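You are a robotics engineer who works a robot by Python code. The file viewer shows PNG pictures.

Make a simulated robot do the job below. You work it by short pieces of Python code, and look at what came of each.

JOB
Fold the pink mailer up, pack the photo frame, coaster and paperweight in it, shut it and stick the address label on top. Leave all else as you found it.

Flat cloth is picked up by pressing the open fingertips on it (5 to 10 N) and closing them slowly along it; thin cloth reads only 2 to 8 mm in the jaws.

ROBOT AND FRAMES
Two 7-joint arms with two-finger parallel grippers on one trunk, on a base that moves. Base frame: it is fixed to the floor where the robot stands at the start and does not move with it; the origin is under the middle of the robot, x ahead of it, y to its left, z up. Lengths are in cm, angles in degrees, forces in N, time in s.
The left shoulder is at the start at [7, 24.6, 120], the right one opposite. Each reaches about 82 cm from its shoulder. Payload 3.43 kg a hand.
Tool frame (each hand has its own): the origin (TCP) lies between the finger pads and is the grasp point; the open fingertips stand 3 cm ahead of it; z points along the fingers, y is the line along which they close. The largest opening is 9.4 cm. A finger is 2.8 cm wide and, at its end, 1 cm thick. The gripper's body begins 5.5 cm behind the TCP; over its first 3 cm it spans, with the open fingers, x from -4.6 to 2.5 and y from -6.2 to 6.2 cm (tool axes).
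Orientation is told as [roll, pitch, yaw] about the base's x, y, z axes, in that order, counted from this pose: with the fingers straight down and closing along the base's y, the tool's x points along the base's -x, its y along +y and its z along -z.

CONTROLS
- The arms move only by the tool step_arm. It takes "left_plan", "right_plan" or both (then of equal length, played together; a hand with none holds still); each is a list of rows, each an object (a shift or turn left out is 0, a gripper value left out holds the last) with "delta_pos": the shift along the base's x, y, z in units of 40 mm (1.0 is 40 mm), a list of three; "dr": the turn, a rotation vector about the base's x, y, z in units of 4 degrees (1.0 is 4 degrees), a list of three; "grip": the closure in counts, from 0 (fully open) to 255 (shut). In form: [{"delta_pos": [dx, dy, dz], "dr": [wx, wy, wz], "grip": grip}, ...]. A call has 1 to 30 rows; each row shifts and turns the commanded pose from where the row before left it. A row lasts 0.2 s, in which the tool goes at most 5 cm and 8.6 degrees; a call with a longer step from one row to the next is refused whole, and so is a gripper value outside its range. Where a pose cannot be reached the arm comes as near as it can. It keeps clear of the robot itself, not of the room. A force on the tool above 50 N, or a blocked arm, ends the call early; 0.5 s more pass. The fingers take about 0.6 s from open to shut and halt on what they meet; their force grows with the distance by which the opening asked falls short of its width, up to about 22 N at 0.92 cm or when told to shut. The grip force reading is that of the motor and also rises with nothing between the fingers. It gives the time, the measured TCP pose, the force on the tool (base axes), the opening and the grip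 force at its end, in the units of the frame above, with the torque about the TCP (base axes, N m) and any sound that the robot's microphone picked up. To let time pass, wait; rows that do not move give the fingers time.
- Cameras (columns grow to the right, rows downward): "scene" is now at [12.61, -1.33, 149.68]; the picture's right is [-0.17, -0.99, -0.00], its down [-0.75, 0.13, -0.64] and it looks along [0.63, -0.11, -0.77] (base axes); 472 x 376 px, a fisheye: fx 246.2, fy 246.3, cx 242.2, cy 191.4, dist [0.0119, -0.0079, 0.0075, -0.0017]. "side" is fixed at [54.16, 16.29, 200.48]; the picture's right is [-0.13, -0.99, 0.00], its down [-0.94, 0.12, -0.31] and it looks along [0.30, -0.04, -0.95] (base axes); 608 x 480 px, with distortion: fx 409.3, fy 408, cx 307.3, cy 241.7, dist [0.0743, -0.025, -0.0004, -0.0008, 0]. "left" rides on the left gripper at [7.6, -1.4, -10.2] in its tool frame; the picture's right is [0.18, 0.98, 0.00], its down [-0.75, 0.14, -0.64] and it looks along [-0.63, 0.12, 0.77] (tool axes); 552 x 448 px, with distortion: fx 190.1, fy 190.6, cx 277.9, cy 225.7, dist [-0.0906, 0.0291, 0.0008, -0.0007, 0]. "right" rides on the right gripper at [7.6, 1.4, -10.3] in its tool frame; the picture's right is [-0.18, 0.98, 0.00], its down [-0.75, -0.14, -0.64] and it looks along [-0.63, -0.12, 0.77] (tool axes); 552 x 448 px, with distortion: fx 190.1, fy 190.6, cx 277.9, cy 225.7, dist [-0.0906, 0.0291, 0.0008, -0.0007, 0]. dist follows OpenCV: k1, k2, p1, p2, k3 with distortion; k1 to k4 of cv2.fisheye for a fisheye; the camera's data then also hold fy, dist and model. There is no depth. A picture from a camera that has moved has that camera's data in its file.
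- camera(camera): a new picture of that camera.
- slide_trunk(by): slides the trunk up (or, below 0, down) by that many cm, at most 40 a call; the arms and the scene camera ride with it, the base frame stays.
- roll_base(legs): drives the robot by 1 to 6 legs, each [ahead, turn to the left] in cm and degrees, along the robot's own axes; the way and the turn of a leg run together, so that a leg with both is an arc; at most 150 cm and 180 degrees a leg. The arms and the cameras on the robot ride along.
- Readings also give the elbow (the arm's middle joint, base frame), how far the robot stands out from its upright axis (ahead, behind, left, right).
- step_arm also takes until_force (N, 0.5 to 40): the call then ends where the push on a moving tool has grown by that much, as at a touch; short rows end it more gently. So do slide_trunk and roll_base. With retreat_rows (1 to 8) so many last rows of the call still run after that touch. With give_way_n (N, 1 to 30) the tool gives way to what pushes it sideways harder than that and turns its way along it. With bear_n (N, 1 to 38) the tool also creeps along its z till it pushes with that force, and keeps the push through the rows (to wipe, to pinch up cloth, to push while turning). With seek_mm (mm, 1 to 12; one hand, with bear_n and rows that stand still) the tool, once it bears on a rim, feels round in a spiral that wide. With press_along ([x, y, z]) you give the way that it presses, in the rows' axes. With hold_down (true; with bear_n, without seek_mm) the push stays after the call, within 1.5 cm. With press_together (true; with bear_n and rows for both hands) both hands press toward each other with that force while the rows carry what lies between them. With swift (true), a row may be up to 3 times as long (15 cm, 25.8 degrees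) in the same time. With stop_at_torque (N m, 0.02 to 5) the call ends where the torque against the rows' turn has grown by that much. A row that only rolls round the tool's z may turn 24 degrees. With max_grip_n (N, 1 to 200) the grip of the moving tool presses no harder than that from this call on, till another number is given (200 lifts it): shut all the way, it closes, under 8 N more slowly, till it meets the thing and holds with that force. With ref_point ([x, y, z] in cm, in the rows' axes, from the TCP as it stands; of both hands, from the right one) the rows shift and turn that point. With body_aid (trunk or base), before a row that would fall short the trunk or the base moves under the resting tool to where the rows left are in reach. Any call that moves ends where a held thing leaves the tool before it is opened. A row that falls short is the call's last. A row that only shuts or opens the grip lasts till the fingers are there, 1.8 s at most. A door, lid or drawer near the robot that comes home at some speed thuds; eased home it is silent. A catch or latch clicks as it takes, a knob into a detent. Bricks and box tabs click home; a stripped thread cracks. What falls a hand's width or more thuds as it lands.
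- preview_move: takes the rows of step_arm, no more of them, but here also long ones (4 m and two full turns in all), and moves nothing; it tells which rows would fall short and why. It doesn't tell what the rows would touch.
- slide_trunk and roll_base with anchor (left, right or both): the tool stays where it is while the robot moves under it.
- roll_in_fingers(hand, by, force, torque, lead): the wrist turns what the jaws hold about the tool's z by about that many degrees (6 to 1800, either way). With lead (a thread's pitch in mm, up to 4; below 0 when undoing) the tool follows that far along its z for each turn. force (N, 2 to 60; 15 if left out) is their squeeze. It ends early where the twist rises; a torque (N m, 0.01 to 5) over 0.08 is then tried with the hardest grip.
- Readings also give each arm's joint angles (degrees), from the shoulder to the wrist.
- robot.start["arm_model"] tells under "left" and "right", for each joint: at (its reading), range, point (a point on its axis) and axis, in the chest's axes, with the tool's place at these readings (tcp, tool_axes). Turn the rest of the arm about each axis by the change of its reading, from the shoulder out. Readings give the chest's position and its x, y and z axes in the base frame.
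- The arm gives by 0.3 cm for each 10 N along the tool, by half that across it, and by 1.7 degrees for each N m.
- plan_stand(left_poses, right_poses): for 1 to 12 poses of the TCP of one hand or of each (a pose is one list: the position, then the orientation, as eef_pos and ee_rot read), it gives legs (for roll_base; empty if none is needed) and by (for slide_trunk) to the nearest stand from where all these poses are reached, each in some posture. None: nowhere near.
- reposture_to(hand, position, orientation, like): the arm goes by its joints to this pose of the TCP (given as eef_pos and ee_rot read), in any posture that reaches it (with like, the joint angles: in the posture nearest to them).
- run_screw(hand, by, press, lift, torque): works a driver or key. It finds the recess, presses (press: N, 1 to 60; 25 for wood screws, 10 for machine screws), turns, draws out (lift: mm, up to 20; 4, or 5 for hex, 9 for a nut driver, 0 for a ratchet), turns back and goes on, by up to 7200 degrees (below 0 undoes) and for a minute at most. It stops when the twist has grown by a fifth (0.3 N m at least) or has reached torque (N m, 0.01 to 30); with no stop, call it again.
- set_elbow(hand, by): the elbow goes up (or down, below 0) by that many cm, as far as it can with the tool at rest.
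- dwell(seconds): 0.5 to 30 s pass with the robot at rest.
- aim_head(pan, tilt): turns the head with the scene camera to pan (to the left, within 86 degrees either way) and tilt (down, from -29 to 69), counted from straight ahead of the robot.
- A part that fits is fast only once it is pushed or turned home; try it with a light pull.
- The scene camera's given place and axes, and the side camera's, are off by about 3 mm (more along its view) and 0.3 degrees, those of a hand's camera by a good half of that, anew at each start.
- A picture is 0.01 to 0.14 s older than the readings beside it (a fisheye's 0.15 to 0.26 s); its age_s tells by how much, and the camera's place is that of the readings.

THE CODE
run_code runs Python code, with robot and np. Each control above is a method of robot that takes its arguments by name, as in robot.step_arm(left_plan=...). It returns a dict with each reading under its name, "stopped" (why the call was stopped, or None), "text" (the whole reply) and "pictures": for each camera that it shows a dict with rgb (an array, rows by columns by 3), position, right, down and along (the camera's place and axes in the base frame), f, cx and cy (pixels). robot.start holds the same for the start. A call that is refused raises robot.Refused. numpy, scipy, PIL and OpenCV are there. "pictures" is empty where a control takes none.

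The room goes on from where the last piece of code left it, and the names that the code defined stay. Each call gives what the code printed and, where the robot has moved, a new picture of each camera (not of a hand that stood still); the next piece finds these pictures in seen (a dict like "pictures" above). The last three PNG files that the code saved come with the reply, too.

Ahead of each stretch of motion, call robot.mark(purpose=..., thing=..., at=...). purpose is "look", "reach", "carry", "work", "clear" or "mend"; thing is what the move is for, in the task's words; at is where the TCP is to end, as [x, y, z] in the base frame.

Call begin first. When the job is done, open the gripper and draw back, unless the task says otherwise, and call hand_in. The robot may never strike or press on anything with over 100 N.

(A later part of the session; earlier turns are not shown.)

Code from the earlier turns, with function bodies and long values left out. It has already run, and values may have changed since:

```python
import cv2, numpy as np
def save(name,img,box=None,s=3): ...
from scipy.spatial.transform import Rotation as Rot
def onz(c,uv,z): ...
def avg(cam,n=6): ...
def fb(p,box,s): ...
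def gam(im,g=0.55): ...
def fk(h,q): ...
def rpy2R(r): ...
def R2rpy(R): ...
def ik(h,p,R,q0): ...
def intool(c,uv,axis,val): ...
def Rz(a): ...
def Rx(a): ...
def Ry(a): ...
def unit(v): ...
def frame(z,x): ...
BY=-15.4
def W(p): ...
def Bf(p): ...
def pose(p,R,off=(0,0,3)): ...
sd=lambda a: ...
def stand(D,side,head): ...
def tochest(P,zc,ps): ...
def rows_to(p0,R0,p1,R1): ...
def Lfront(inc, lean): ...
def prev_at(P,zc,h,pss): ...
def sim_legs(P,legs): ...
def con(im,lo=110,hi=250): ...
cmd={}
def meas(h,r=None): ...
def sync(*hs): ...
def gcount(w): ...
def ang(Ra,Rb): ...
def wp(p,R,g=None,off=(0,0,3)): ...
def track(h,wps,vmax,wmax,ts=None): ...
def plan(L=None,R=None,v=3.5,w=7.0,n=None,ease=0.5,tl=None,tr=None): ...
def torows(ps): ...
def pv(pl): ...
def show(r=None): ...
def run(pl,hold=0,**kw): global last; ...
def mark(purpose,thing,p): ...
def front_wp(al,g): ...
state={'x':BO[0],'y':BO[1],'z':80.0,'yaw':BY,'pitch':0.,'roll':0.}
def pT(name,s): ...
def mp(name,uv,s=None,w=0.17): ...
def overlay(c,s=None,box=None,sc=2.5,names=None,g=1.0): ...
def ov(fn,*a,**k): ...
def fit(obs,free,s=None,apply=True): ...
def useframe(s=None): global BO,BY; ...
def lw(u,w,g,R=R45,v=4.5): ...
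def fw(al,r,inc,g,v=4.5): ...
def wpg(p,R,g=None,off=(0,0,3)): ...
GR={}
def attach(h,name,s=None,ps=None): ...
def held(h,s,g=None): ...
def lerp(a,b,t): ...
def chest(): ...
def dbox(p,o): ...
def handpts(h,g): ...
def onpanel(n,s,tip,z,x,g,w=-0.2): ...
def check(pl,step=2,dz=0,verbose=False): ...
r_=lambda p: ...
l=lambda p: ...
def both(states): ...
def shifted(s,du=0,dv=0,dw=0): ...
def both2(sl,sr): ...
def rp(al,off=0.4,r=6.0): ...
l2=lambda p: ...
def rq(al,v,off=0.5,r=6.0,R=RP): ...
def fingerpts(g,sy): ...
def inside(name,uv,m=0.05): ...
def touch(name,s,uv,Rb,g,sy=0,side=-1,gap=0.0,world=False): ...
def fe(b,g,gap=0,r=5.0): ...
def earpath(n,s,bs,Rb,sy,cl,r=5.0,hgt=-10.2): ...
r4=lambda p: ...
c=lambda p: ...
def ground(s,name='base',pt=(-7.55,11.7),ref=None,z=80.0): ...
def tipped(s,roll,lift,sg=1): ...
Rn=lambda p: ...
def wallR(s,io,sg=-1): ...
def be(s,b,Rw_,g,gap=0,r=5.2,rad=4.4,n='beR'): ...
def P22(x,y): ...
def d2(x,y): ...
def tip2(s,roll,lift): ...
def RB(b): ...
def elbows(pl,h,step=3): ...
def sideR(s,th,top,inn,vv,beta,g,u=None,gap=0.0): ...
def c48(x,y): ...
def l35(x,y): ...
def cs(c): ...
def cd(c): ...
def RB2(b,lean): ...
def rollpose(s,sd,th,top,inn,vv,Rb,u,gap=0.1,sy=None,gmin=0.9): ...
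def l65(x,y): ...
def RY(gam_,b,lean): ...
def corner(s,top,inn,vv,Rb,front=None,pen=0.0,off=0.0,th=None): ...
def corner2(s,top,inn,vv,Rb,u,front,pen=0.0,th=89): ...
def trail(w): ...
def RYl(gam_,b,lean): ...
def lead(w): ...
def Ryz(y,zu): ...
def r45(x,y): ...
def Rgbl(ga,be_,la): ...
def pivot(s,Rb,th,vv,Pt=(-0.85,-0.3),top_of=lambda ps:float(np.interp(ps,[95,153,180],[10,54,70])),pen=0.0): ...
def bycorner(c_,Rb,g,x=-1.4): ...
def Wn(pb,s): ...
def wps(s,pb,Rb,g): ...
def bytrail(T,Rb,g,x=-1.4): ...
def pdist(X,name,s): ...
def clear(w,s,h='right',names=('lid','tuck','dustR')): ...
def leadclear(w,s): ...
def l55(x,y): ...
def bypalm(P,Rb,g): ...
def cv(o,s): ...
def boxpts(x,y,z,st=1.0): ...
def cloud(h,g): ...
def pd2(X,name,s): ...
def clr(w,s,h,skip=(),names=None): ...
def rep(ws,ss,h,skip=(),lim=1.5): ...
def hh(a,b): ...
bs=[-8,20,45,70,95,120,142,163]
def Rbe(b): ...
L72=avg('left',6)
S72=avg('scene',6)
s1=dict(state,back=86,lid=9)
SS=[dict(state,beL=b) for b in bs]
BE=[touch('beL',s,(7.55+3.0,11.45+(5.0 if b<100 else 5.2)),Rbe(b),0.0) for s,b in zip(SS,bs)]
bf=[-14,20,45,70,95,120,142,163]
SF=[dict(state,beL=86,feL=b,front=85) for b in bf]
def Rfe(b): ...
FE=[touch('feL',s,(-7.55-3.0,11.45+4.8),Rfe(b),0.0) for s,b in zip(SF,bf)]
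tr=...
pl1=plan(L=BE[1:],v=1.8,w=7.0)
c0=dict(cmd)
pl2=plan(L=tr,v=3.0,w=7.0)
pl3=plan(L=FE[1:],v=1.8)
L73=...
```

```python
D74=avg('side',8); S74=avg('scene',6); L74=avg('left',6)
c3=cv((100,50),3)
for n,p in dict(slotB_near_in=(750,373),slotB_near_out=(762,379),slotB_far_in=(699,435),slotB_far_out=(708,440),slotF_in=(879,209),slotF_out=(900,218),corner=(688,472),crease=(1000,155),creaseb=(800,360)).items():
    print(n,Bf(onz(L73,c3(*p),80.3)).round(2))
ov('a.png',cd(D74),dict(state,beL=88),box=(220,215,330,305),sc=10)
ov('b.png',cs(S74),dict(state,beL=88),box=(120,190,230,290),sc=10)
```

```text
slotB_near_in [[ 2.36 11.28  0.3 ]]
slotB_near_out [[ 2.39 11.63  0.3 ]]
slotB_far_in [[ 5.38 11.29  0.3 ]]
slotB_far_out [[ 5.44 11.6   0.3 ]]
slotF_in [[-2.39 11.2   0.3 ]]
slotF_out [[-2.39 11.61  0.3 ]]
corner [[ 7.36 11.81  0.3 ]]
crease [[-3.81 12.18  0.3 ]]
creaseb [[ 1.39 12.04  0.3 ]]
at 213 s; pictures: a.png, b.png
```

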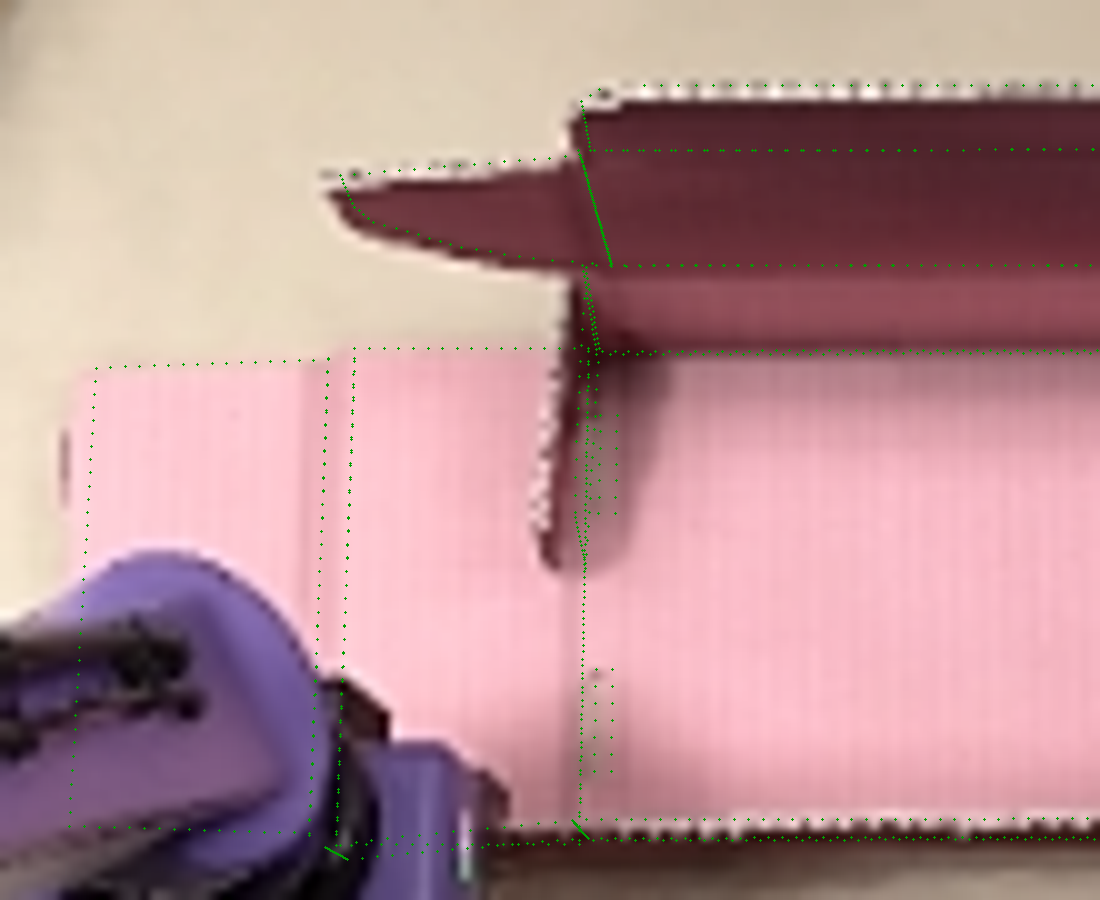

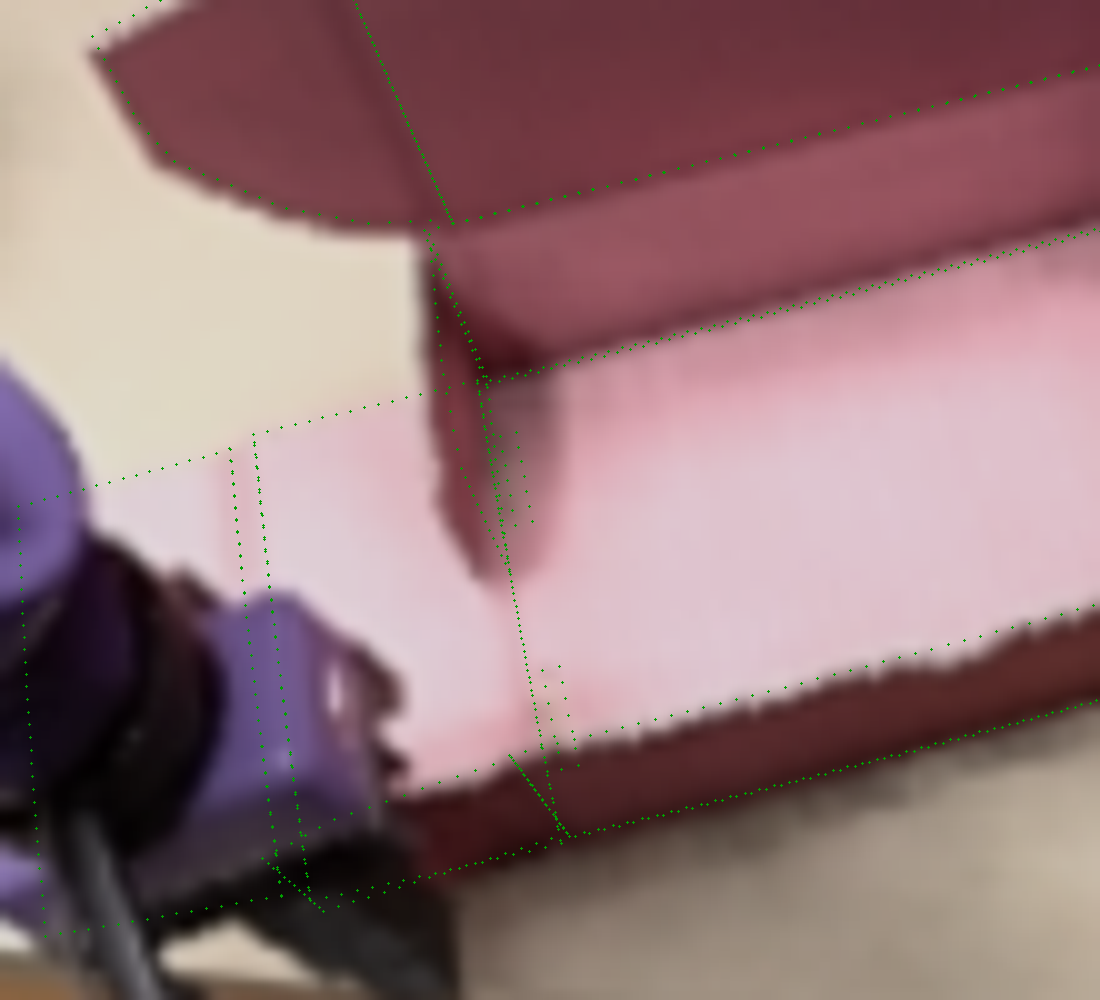

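```python
state.update(shifted(state,dv=0.3)); state.update(beL=83); useframe()
bf=[-14,20,45,70,95,120,143,166]
SF=[dict(state,feL=b,front=85) for b in bf]
FE=[touch('feL',s,(-7.55-3.0,11.45+4.8),Rfe(b),0.0) for s,b in zip(SF,bf)]
rep(FE,SF,'left',skip=('feL',),lim=1.6)
pR,RR=cmd['right']
pl=plan(L=FE[1:],R=[(pR+np.array([0,0,0.75]),RR,0.0)],v=1.8)
if pv(pl):
    mark('work','front left ear of the mailer',FE[-1][0]); run(pl,hold=1)
```

```text
tip [-11.4  15.5   3.2] g 0.0 {}
  tip [-8.2 16.8  3.3] g 0.0 {}
  tip [-6.  16.   3.4] g 0.0 {}
  tip [-4.6 14.3  3.5] g 0.0 {}
  tip [-2.6 12.3  3.4] g 0.0 {}
  tip [-2.2 10.2  3.4] g 0.0 {}
  tip [-3.3  8.6  3.4] g 0.0 {}
  tip [-4.9  7.3  3.3] g 0.0 {'F:front': 1.3}
preview(10 rows): every row is in reach
t 216.5 stopped: None []
  l tip [-4.92  7.32  2.91] z [ 0.   -0.11 -0.99] x [-1.   -0.01 -0.  ] F [ 1.18 -1.36 -0.2 ] T [ 0.03 -0.03  0.01] w 0.03 gf 16.9 dev 0.41 0.5 q [144.  -7.  22. 118.   2. -27.  40.]
  r tip [  0.88 -11.44   1.45] z [ 0.53 -0.01 -0.85] x [-0.85 -0.01 -0.53] F [-2.48 -1.12 12.8 ] T [0.23 0.95 0.12] w 1.32 gf 22.0 dev 0.83 0.4 q [  88.   43.   71.  122. -113.  -80.  107.]
  >> left joints allow a turn about the tool's z of: [280.0, -50.0]
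  >> right joints allow a turn about the tool's z of: [70.0, -340.0]
at 217 s; pictures: scene, left, side
```

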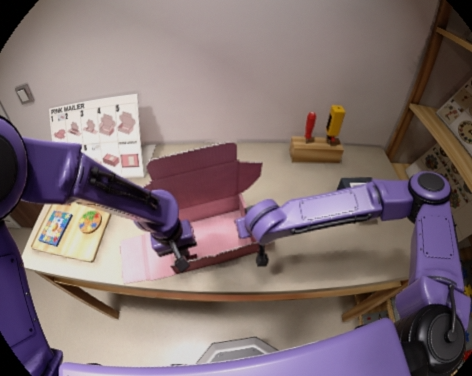

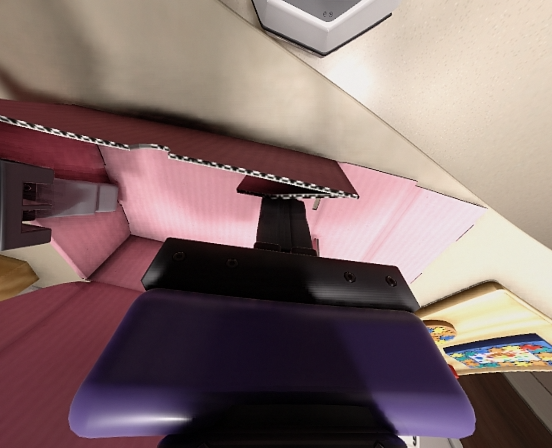

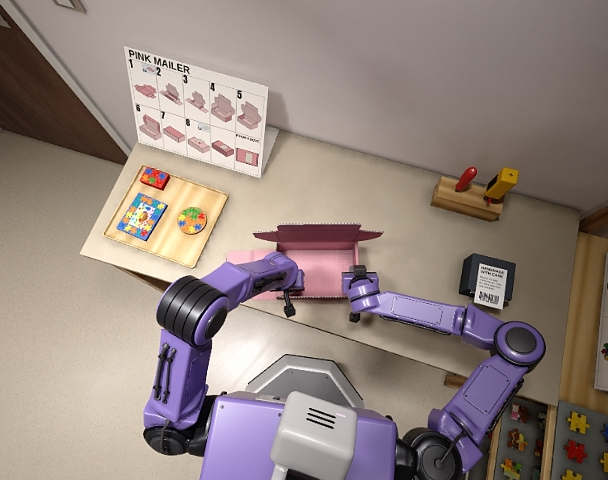

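```python
L75=avg('left',8); R75=avg('right',6)
ov('a.png',L75,dict(state,feL=166,front=85),box=(200,120,520,280),sc=3.8)
save('b.png',gam(L75['rgb'],0.7),(200,120,520,280),3.8)
save('c.png',gam(R75['rgb'],0.6),(150,0,552,330),3)
```

```text
at 217 s; pictures: a.png, b.png, c.png
```

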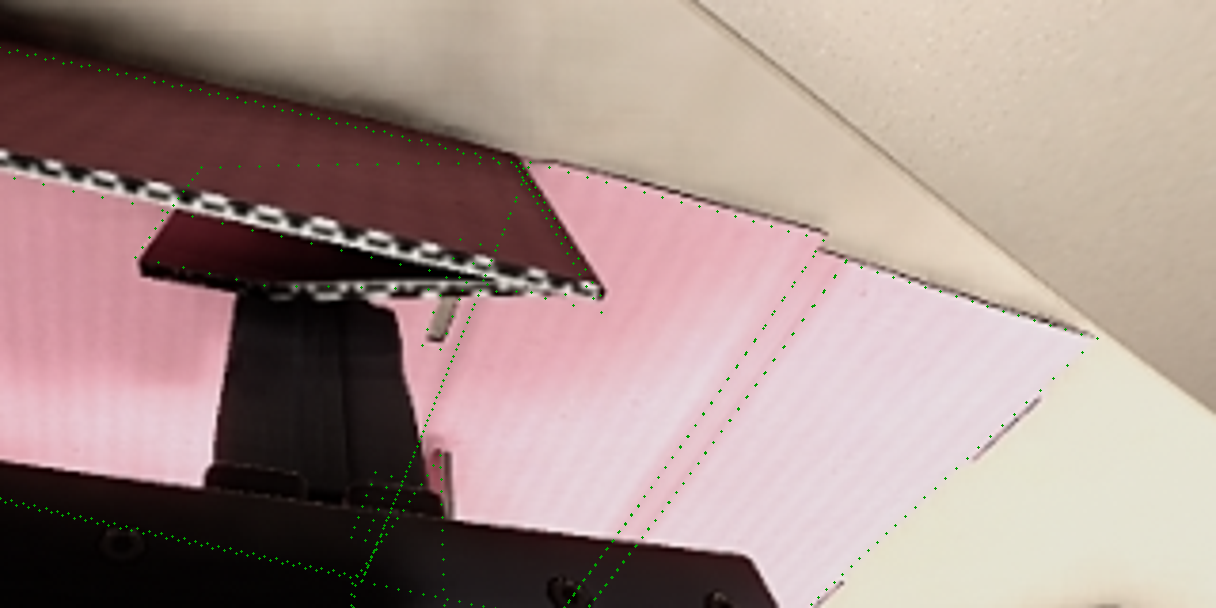

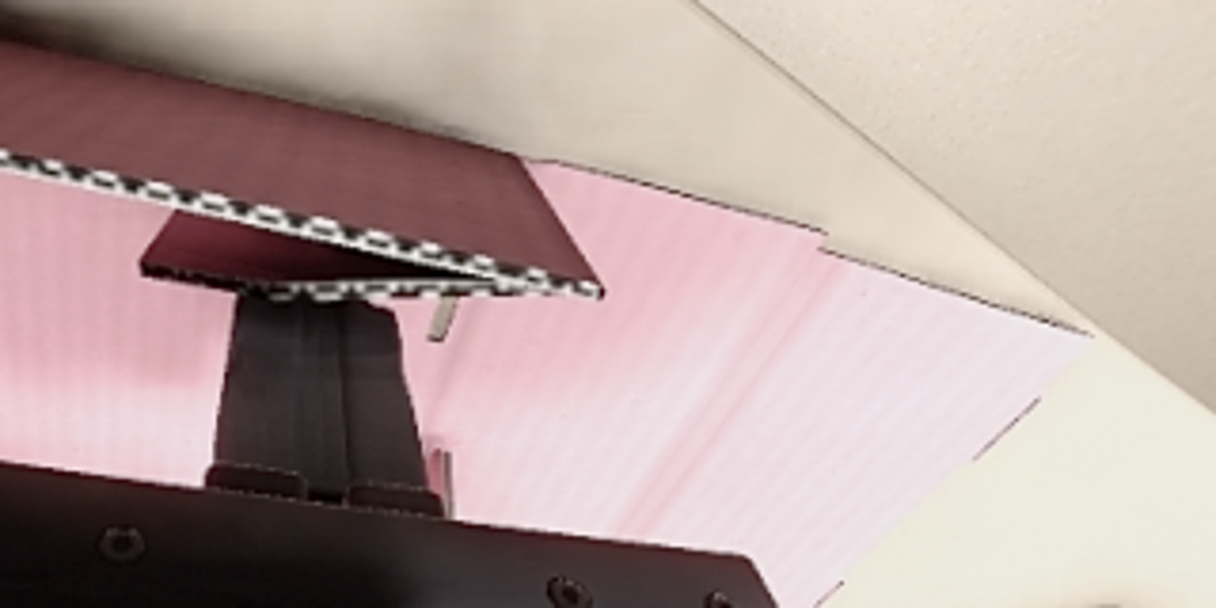

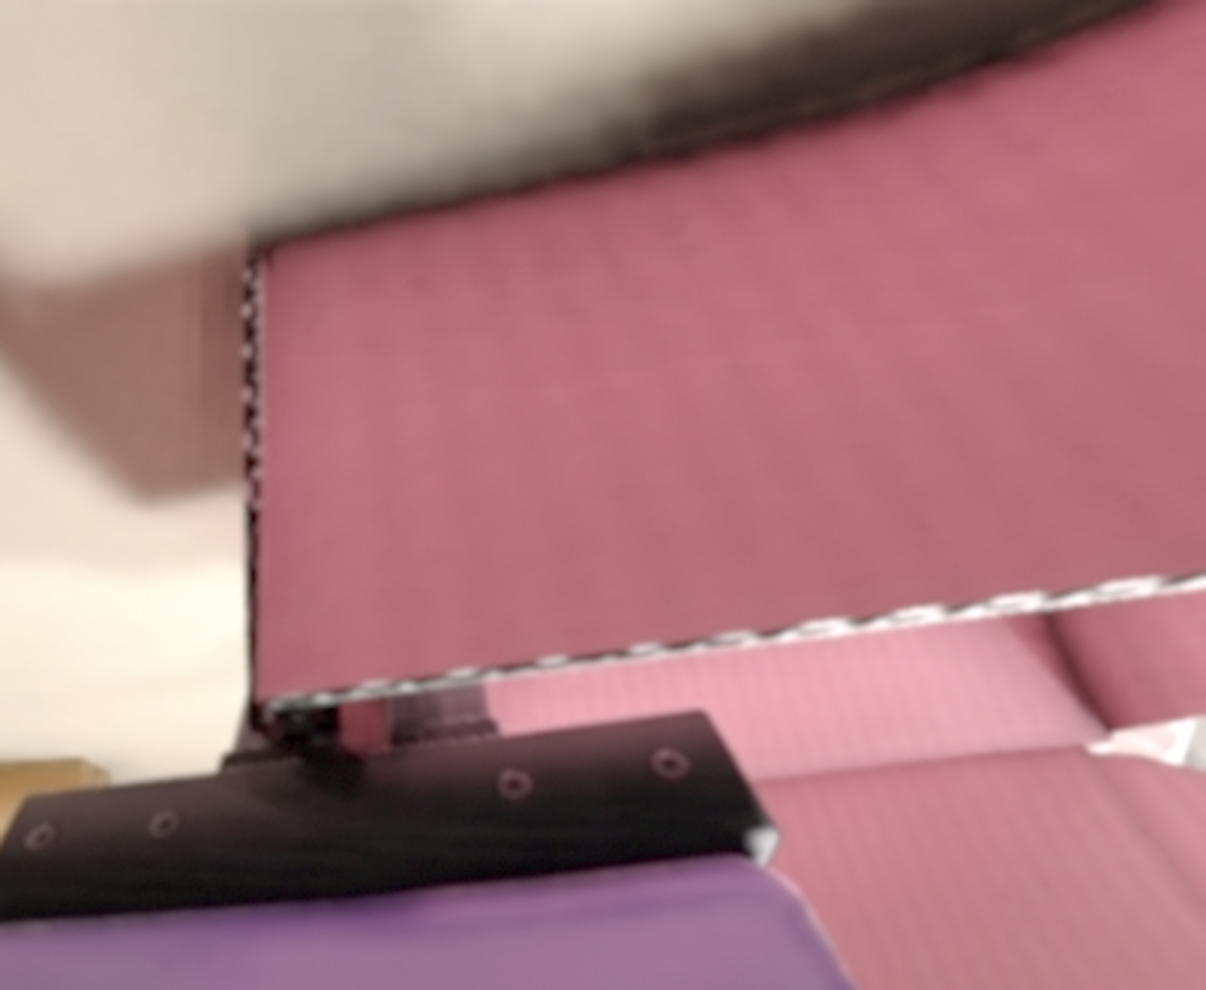

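```python
state.update(feL=85,front=84.5)
pR,RR=meas('right'); attach('right','base')
cmd['right']=(pR-np.array([0,0,0.52]),RR)
def tipped(a,dz=0.0): 
    t=ground(dict(state,roll=a),pt=(0,-11.85),ref=state); return dict(t,z=t['z']+dz)
sT=tipped(6.8)
print('edge',Bf(mp('inL',[(0,26.7)],sT,0)))
Rs=Rgbl(0,-48,0)
Lw=[wp((-3.0,8.2,5.0),Rfe(140),0),wp((-1.8,10.5,9.4),Rgbl(0,-14,0),0),wp((-1.5,18,10.2),Rgbl(0,-27,0),0),wp((-1.5,26.5,8.0),Rgbl(0,-40,0),0),wp((-1.5,29.6,3.6),Rs,0),wp((-1.5,29.0,1.5),Rs,0)]
Rw=[(pR,RR,0.0),(pR,RR,0.0),held('right',tipped(3.4),0.0),held('right',sT,0.0)]
tl=[0.14,0.32,0.5,0.7,0.88,1.0]; trr=[0.3,0.5,0.75,1.0]
pl=plan(L=Lw,R=Rw,v=3.2,tl=tl,tr=trr)
print(len(pl['left']))
def st_from_R(w):
    n,p,Rt=GR['right']; Rb=w[1]@Rt.T; t=w[0]-Rb@p; e=Rot.from_matrix(Rb).as_euler('ZYX',degrees=True); return dict(state,x=t[0],y=t[1],z=t[2],yaw=e[0],pitch=e[1],roll=e[2])
rep(pl['left'][2:],[st_from_R(w) for w in pl['right'][2:]],'left',lim=1.6)
check(pl)
if pv(pl):
    mark('reach','left side wall of the mailer',Lw[-1][0]); run(pl)
```

```text
edge [[ 0.   26.43  4.71]]
16
  tip [-3.6  7.8  4.3] g 0.0 {}
  tip [-2.9  8.3  5.2] g 0.0 {}
  tip [-2.4  8.9  7.1] g 0.0 {}
  tip [-1.9 10.1  9.1] g 0.0 {}
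  tip [-1.6 12.2  9.7] g 0.0 {}
  tip [-1.5 16.1 10.1] g 0.0 {}
  tip [-1.5 19.9 10.1] g 0.0 {}
  tip [-1.5 23.8  9.2] g 0.0 {}
  tip [-1.5 26.6  7.9] g 0.0 {}
  tip [-1.5 28.4  6.2] g 0.0 {}
  tip [-1.5 29.5  4.3] g 0.0 {}
  tip [-1.5 29.6  3. ] g 0.0 {}
  tip [-1.5 29.4  2.1] g 0.0 {'F:table': 1.4}
  tip [-1.5 29.   1.5] g 0.0 {'F:table': 0.8}
left ikerr 0.0 q [146.  70.  -4. 107.  -1. -53.  -8.] q4 107.0 123.0 {'table': 0.8, 'tray': 2.9}
right ikerr 0.0 q [  87.   48.   72.  123. -115.  -71.  103.] q4 121.0 123.0 {'table': 0.2}
preview(15 rows): every row is in reach
t 220.4 stopped: None []
  l tip [-1.42 28.95  1.41] z [-0.   -0.75 -0.67] x [-1.   -0.    0.01] F [-0.54 -0.47 -0.3 ] T [-0.02  0.02 -0.02] w 0.03 gf 16.8 dev 0.14 0.4 q [146.  72.  -3. 107.  -5. -54.  -4.]
  r tip [  0.99 -11.79   1.58] z [ 0.54  0.08 -0.84] x [-0.84  0.05 -0.53] F [-1.36 -1.18  5.5 ] T [-0.13  0.42  0.06] w 1.32 gf 22.2 dev 0.17 1.2 q [  88.   47.   71.  123. -115.  -72.  104.]
  >> left joints allow a turn about the tool's z of: [180.0, -220.0]
  >> right joints allow a turn about the tool's z of: [70.0, -360.0]
at 220 s; pictures: scene, right, left, side
```

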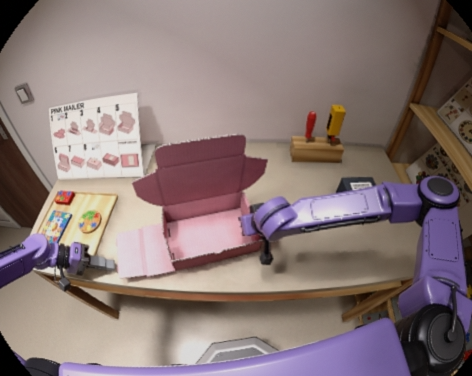

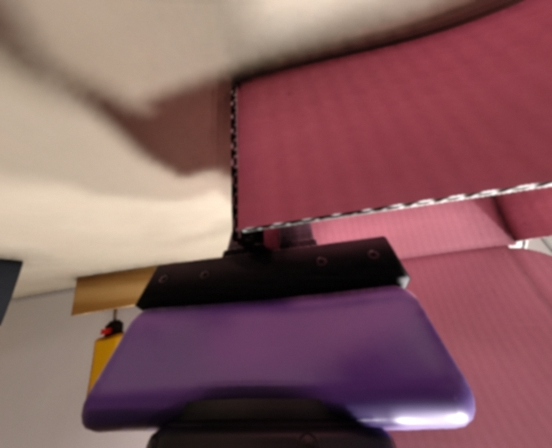

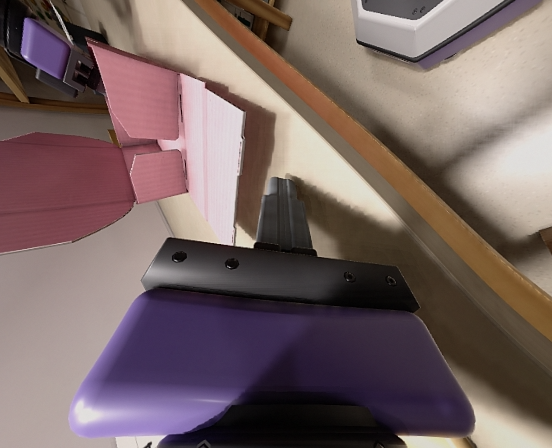

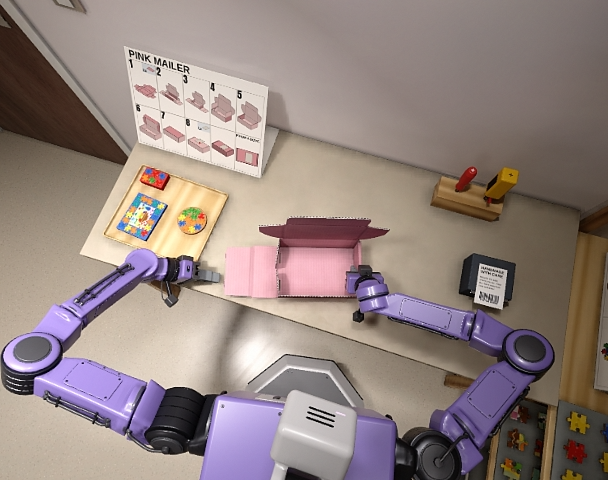

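```python
L76=avg('left',8); S76=avg('scene',6); D76=avg('side',6)
sR=st_from_R(meas('right')+(0,)); print({k:round(float(sR[k]),2) for k in('x','y','z','yaw','pitch','roll')})
ov('a.png',L76,sR,box=(60,20,330,260),sc=4.2)
save('b.png',gam(L76['rgb'],0.9),(60,20,330,260),4.2)
ov('c.png',cd(D76),sR,box=(200,200,410,320),sc=5.8)
```

```text
{'x': 82.12, 'y': 8.92, 'z': 81.44, 'yaw': -7.51, 'pitch': -0.73, 'roll': 5.84}
at 220 s; pictures: a.png, b.png, c.png
```

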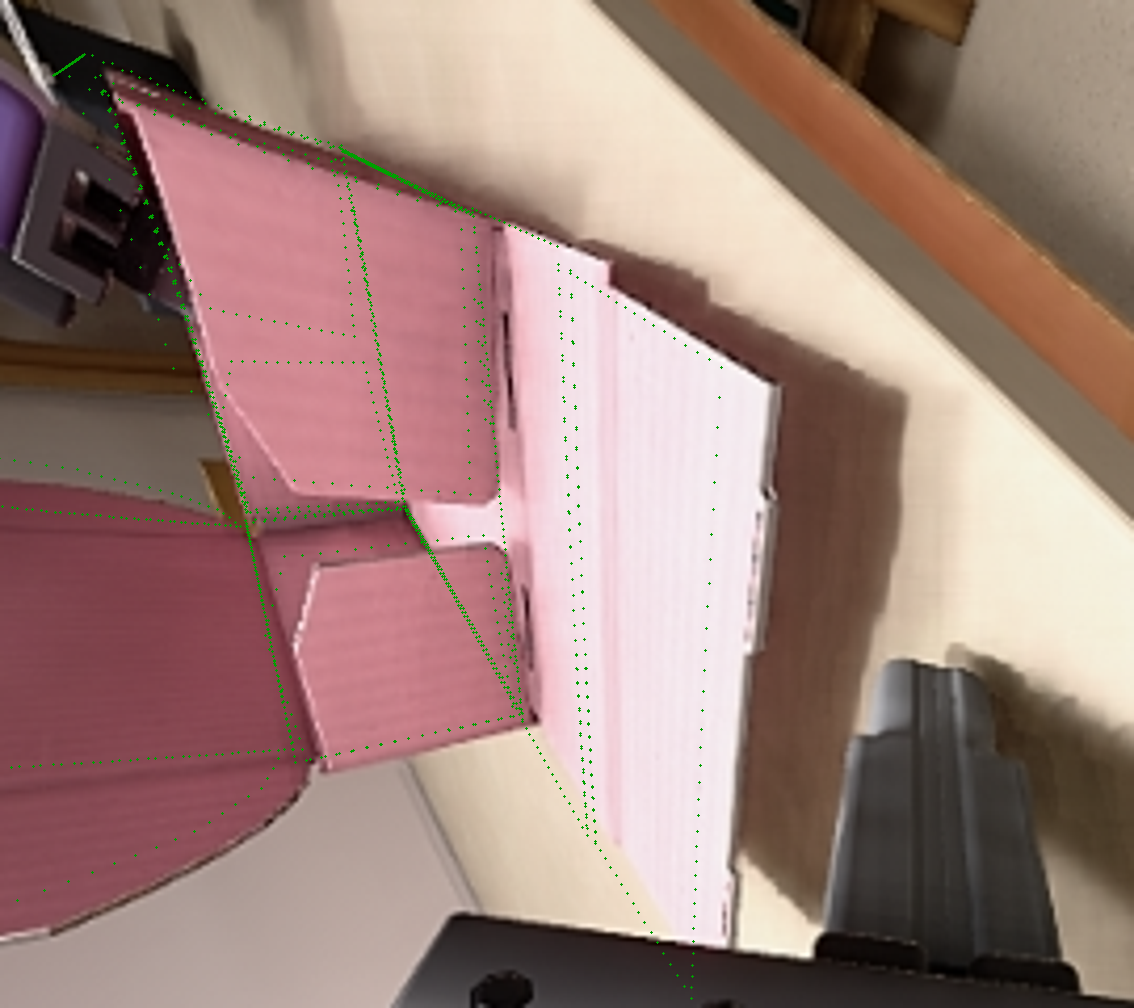

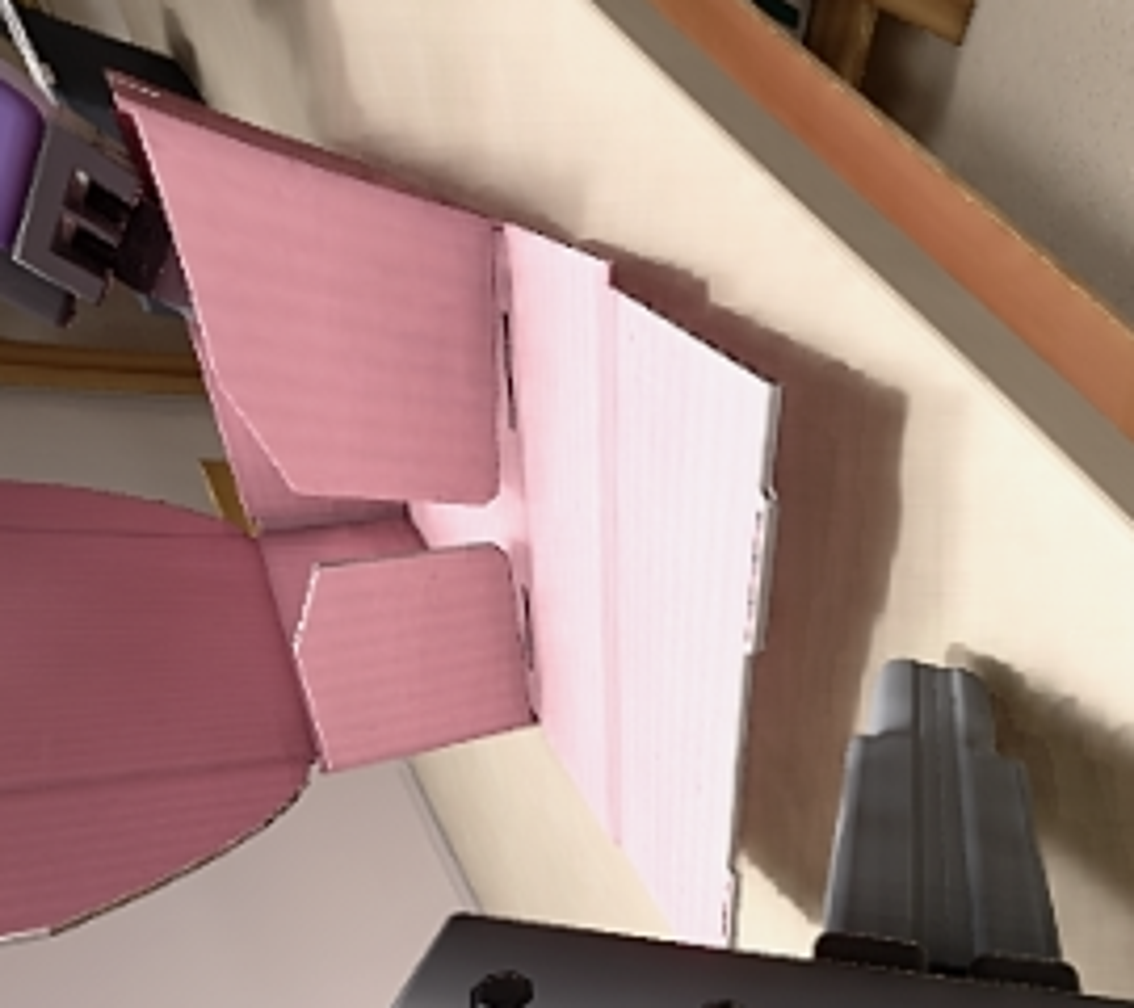

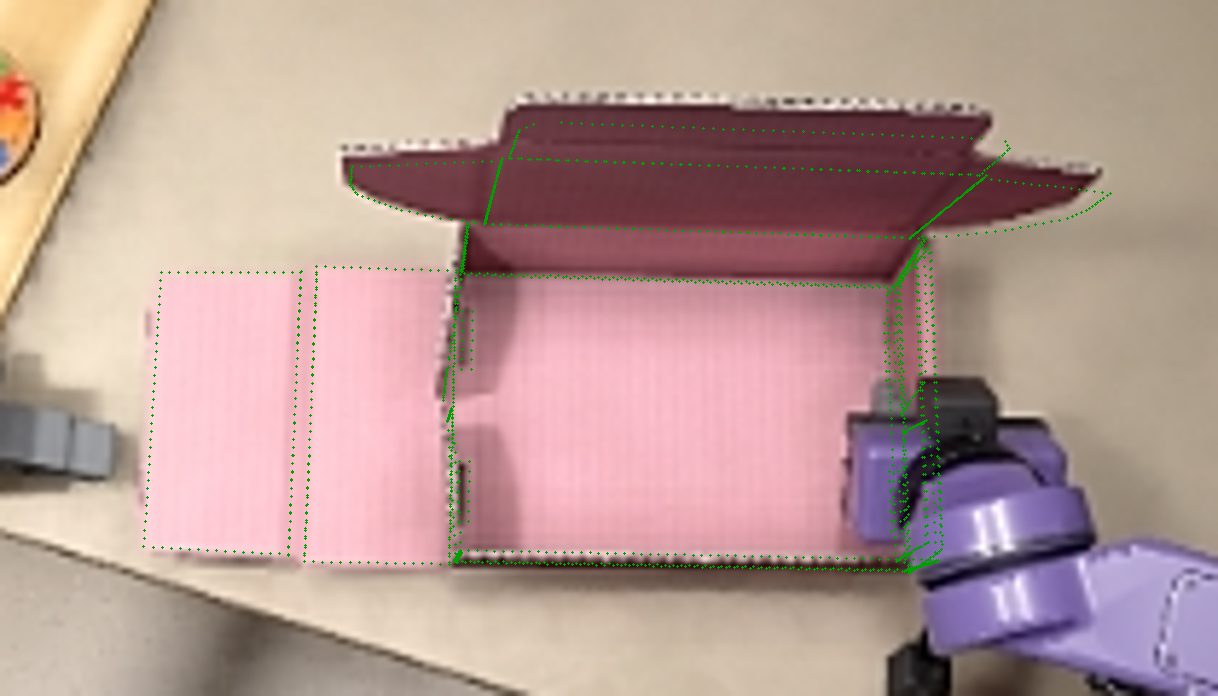

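```python
e=cv((60,20),4.2); b=cv((200,200),5.8); Dc=cd(D76); Dc=dict(Dc,cx=Dc['cx']-0.8)
obs=[(L76,'inL',(-7.05,26.7),e(768,384)),(L76,'outL',(-7.65,18.85),e(606,262)),(L76,'outL',(7.65,18.85),e(612,845)),(L76,'base',(-7.55,11.7),e(503,225)),(L76,'base',(7.55,11.7),e(538,720)),
 (L76,'front',(-14.75,11.45),e(108,72)),(L76,'back',(14.85,11.45),e(318,768)),(L76,'inL',(-5.45,26.7),e(757,490)),(L76,'inL',(-2.4,26.7),e(744,655)),(L76,'inL',(2.4,26.7),e(728,868)),
 (L76,'feL',(-14.25,16.2),e(222,388)),(L76,'feL',(-13.1,18.5),e(293,490)),(L76,'beL',(14.25,16.2),e(293,650)),(L76,'beL',(13.1,18.5),e(316,567)),
 (L76,'back',(14.85,-11.45),e(260,535)),(L76,'base',(7.55,-10.8),e(408,512)),
 (Dc,'inL',(-7.05,26.7),b(143,552)),(Dc,'inL',(7.05,26.7),b(155,270)),(Dc,'dustR',(26.9,-17),b(1100,172)),(Dc,'dustL',(26.9,17),b(343,152))]
s2=fit(obs,['x','y','z','yaw','pitch','roll','outL','feL','beL','front','back','lid'],sR,False)
print('edge',Bf(mp('inL',[(-1.5,27.0)],s2,0)),'right foot',Bf(mp('base',[(-7.5,-11.85),(7.5,-11.85)],s2,0)))
ov('a.png',L76,s2,box=(60,20,330,260),sc=4.2)
```

```text
{'x': np.float64(82.28), 'y': np.float64(9.17), 'z': np.float64(80.93), 'yaw': np.float64(-7.54), 'pitch': np.float64(-1.11), 'roll': np.float64(5.11), 'outL': np.float64(0.83), 'feL': np.float64(74.46), 'beL': np.float64(80.75), 'front': np.float64(84.38), 'back': np.float64(85.0), 'lid': np.float64(7.45)} res [0.5 2.3 2.  0.6 1.  6.4 0.5 0.5 1.4 1.8 3.1 0.5 0.7 1.2 2.4 1.8 1.6 0.7 1.4 1. ]
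edge [[-1.11 26.88  3.53]] right foot [[ -7.25 -11.76  -0.27]
 [  7.75 -11.84   0.02]]
at 220 s; pictures: a.png
```

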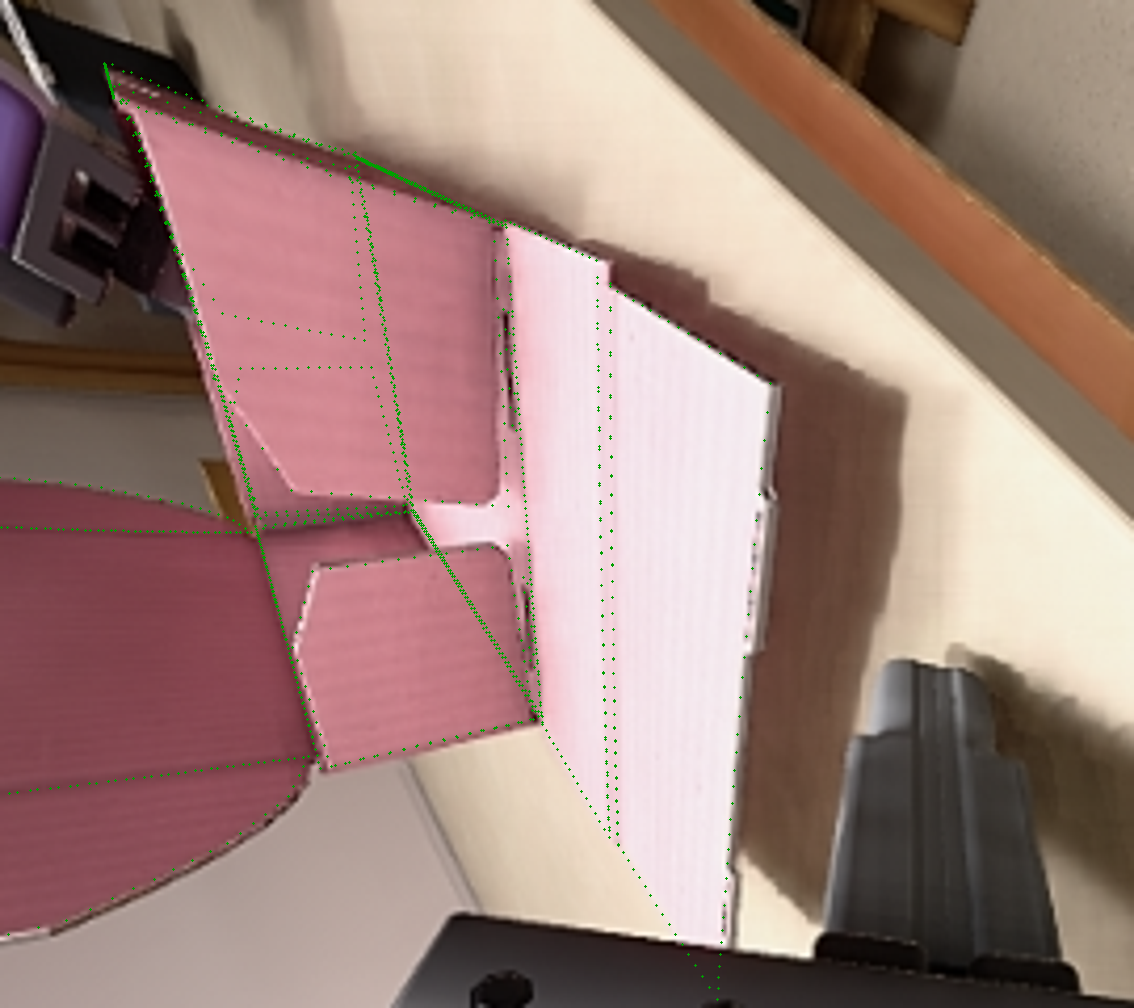

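```python
state.update(feL=84,beL=83,back=85,lid=8)
sF=dict(state,feL=89,beL=89)
def stt(a,th,top=0,inn=0): return dict(tipped(a),outL=th,topL=top,inL=inn,feL=84 if th<50 else 89,beL=83 if th<50 else 89)
seq=[(5.1,4,0,0,25.0,-48),(3.5,13,1,1,24.8,-48),(1.5,26,2,2,24.4,-48),(0,42,3,3,23.9,-48),(0,60,5,5,23.4,-48),(0,76,6,6,23.1,-47),(0,89,8,7,23.0,-46)]
SR=[stt(*q[:4]) for q in seq]
RW=[touch('inL',s,(-1.5,q[4]),Rgbl(0,q[5],0),0.0) for s,q in zip(SR,seq)]
rep(RW,SR,'left',skip=('inL',),lim=1.6)
# roll
rq=[(20,17,23.0,-45,0,-1.4),(34,28,23.0,-44,2,-1.2),(47,43,23.1,-40,6,-1.0),(54,58,23.3,-33,11,-0.7),(58,76,23.6,-23,17,-0.4),(61,92,24.0,-12,23,-0.1),(63,104,24.6,-4,28,0.2),(66,111,25.2,0,31,0.4)]
SQ=[dict(sF,outL=89.5,topL=q[0],inL=q[1]) for q in rq]
QW=[rollpose(sF,'L',89.5,q[0],q[1],q[2],Rgbl(0,q[3],q[4]),q[5],gap=0.1) for q in rq]
rep(QW,SQ,'left',skip=('inL',),lim=1.6)
for w in QW:
    print([Bf(w[0]+w[1]@np.array([x,sy*(w[2]/2-.15),3])).round(1).tolist() for sy in(-1,1) for x in(1.4,-1.4)])
check({'left':RW+QW},step=1,verbose=True)
```

```text
tip [-1.5 25.6  2.4] g 0.0 {}
  tip [-1.5 25.1  3.9] g 0.0 {}
  tip [-1.5 23.8  5.8] g 0.0 {}
  tip [-1.5 21.2  7.9] g 0.0 {}
  tip [-1.5 17.8  9.9] g 0.0 {}
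  tip [-1.5 14.5 10.8] g 0.0 {}
  tip [-1.5 11.8 11. ] g 0.0 {}
  tip [-1.4 10.8  9.9] g 1.7 {'F:feL': 1.4, 'F:outL': 1.2, 'F:topL': 0.6}
  tip [-1.  10.4  8.1] g 5.0 {'F:feL': 0.4, 'F:beL': 0.7, 'F:outL': 0.2, 'F:topL': 0.7}
  tip [-0.6 10.   6.5] g 5.9 {'F:feL': 0.4, 'F:beL': 0.5, 'F:outL': 0.2}
  tip [-0.2  9.9  5.4] g 5.7 {'F:feL': 0.4, 'F:beL': 0.6, 'F:outL': 0.2}
  tip [ 0.1 10.1  4.6] g 4.8 {'F:feL': 0.3, 'F:beL': 0.7, 'F:outL': 0.2}
  tip [ 0.4 10.5  3.9] g 3.7 {'F:feL': 0.3, 'F:beL': 0.6, 'F:outL': 0.2, 'F:topL': 1.0}
  tip [ 0.5 10.9  3.1] g 2.7 {'F:feL': 0.3, 'F:beL': 0.4, 'F:outL': 0.2, 'B:topL': 1.6, 'F:topL': 0.5, 'B:inL': 1.6}
  tip [ 0.5 11.3  2.3] g 1.9 {'F:base': 1.2, 'B:feL': 0.9, 'F:feL': 0.4, 'F:beL': 0.4, 'B:outL': 0.9, 'F:outL': 0.2, 'B:topL': 0.5, 'F:topL': 0.2, 'B:inL': 0.5, 'F:table': 1.6}
[[-2.8, 10.2, 10.5], [-0.0, 10.2, 10.5], [-2.8, 11.3, 9.4], [0.0, 11.3, 9.4]]
[[-2.4, 8.7, 9.7], [0.4, 8.8, 9.8], [-2.4, 12.1, 6.5], [0.4, 12.1, 6.5]]
[[-2.0, 7.7, 8.2], [0.8, 7.9, 8.4], [-2.0, 12.0, 4.5], [0.8, 12.2, 4.8]]
[[-1.5, 7.5, 6.7], [1.2, 7.8, 7.1], [-1.5, 12.0, 3.8], [1.2, 12.3, 4.2]]
[[-1.2, 7.9, 5.1], [1.5, 8.2, 5.9], [-1.2, 12.0, 3.4], [1.5, 12.3, 4.1]]
[[-0.9, 8.7, 3.7], [1.7, 9.0, 4.8], [-0.9, 12.0, 3.0], [1.7, 12.3, 4.1]]
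[[-0.7, 9.6, 2.5], [1.8, 9.7, 3.9], [-0.7, 12.0, 2.4], [1.8, 12.1, 3.7]]
[[-0.7, 10.5, 1.6], [1.7, 10.5, 3.0], [-0.7, 12.1, 1.6], [1.7, 12.1, 3.0]]
    [144.  69.   1. 111.  -5. -48.  -3.] 0.0 tab 1.7
    [148.  68.  -1. 113.  -5. -49.  -1.] 0.0 tab 3.1
    [151.  66.  -1. 115.  -4. -48.   1.] 0.0 tab 5.0
    [152.  63.   1. 118.  -3. -45.   4.] 0.0 tab 7.1
    [150.  59.   7. 121.  -2. -42.   6.] 0.0 tab 9.2
    [147.  54.  13. 122.  -0. -37.   8.] 0.0 tab 10.0
    [144.  49.  17. 122.   1. -33.   9.] 0.0 tab 10.2
    [141.  47.  19. 122.   1. -30.   9.] 0.0 tab 8.6
    [138.  46.  20. 122.  -1. -25.   7.] 0.0 tab 5.7
    [137.  40.  19. 123.  -3. -16.   7.] 0.0 tab 3.8
    [140.  29.  17. 126.  -3.  -6.   8.] 0.0 tab 3.1
    [144.  12.  15. 128.   1.   4.  11.] 0.0 tab 2.9
    [148.  -8.  16. 129.   8.   8.  15.] 0.0 tab 2.8
    [150. -21.  17. 128.  24.  11.   6.] 0.0 tab 2.3
    [148. -21.  20. 128.  43.  19. -17.] 0.0 tab 1.6
    [148. -21.  20. 128.  43.  19. -17.] 0.0 tab 1.6
left ikerr 0.0 q [148. -21.  20. 128.  43.  19. -17.] q4 111.0 129.0 {'table': 1.6, 'tray': 3.7}
at 220 s; pictures: none, as the robot has not moved
```

```python
Q0=touch('inL',SQ[0],(-1.4,23.0),Rgbl(0,-45,0),3.0,-1)
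Lw=[wp((-1.5,26.6,1.5),Rs,0)]+RW+[Q0]+QW[1:3]
P_=[cmd['left'][0]]+[w[0] for w in Lw]; d=np.array([np.linalg.norm(b-a) for a,b in zip(P_[:-1],P_[1:])]); d=np.maximum(d,1.8); d[-3:]=np.maximum(d[-3:],3.2); tl=np.cumsum(d)/d.sum()
Rflat=(pR-np.array([0,0,0.35]),RR,0.0)
Rw=[held('right',sT,0.0),held('right',tipped(4.6),0.0),held('right',tipped(2.0),0.0),(pR,RR,0.0),Rflat,Rflat]
trr=[tl[1],tl[2],tl[3],tl[4],tl[5],1.0]
pl=plan(L=Lw,R=Rw,v=1.7,tl=tl,tr=trr,ease=0.3)
print(len(pl['left']))
if pv(pl):
    mark('work','left side wall of the mailer',Lw[-1][0]); run(pl)
    L77=avg('left',6)
    ov('a.png',L77,SQ[2],box=(130,60,420,290),sc=4); save('b.png',gam(L77['rgb'],0.6),(130,60,420,290),4)
```

```text
19
preview(18 rows): every row is in reach
t 224.4 stopped: None []
  l tip [-0.51  9.71  6.29] z [ 0.1  -0.65 -0.76] x [-0.99 -0.07 -0.07] F [-1.09 -0.14  2.  ] T [-0.11  0.04 -0.06] w 5.95 gf 1.0 dev 0.32 0.7 q [136.  40.  20. 123.  -2. -16.   6.]
  r tip [  0.98 -11.84   1.49] z [ 0.53 -0.01 -0.85] x [-0.85 -0.   -0.53] F [ 3.48 -3.59 11.7 ] T [0.28 0.98 0.06] w 1.32 gf 21.5 dev 0.56 0.3 q [  90.   43.   70.  122. -112.  -80.  107.]
  >> left joints allow a turn about the tool's z of: [240.0, -220.0]
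  >> right joints allow a turn about the tool's z of: [70.0, -340.0]
at 224 s; pictures: scene, right, left, side, a.png, b.png
```

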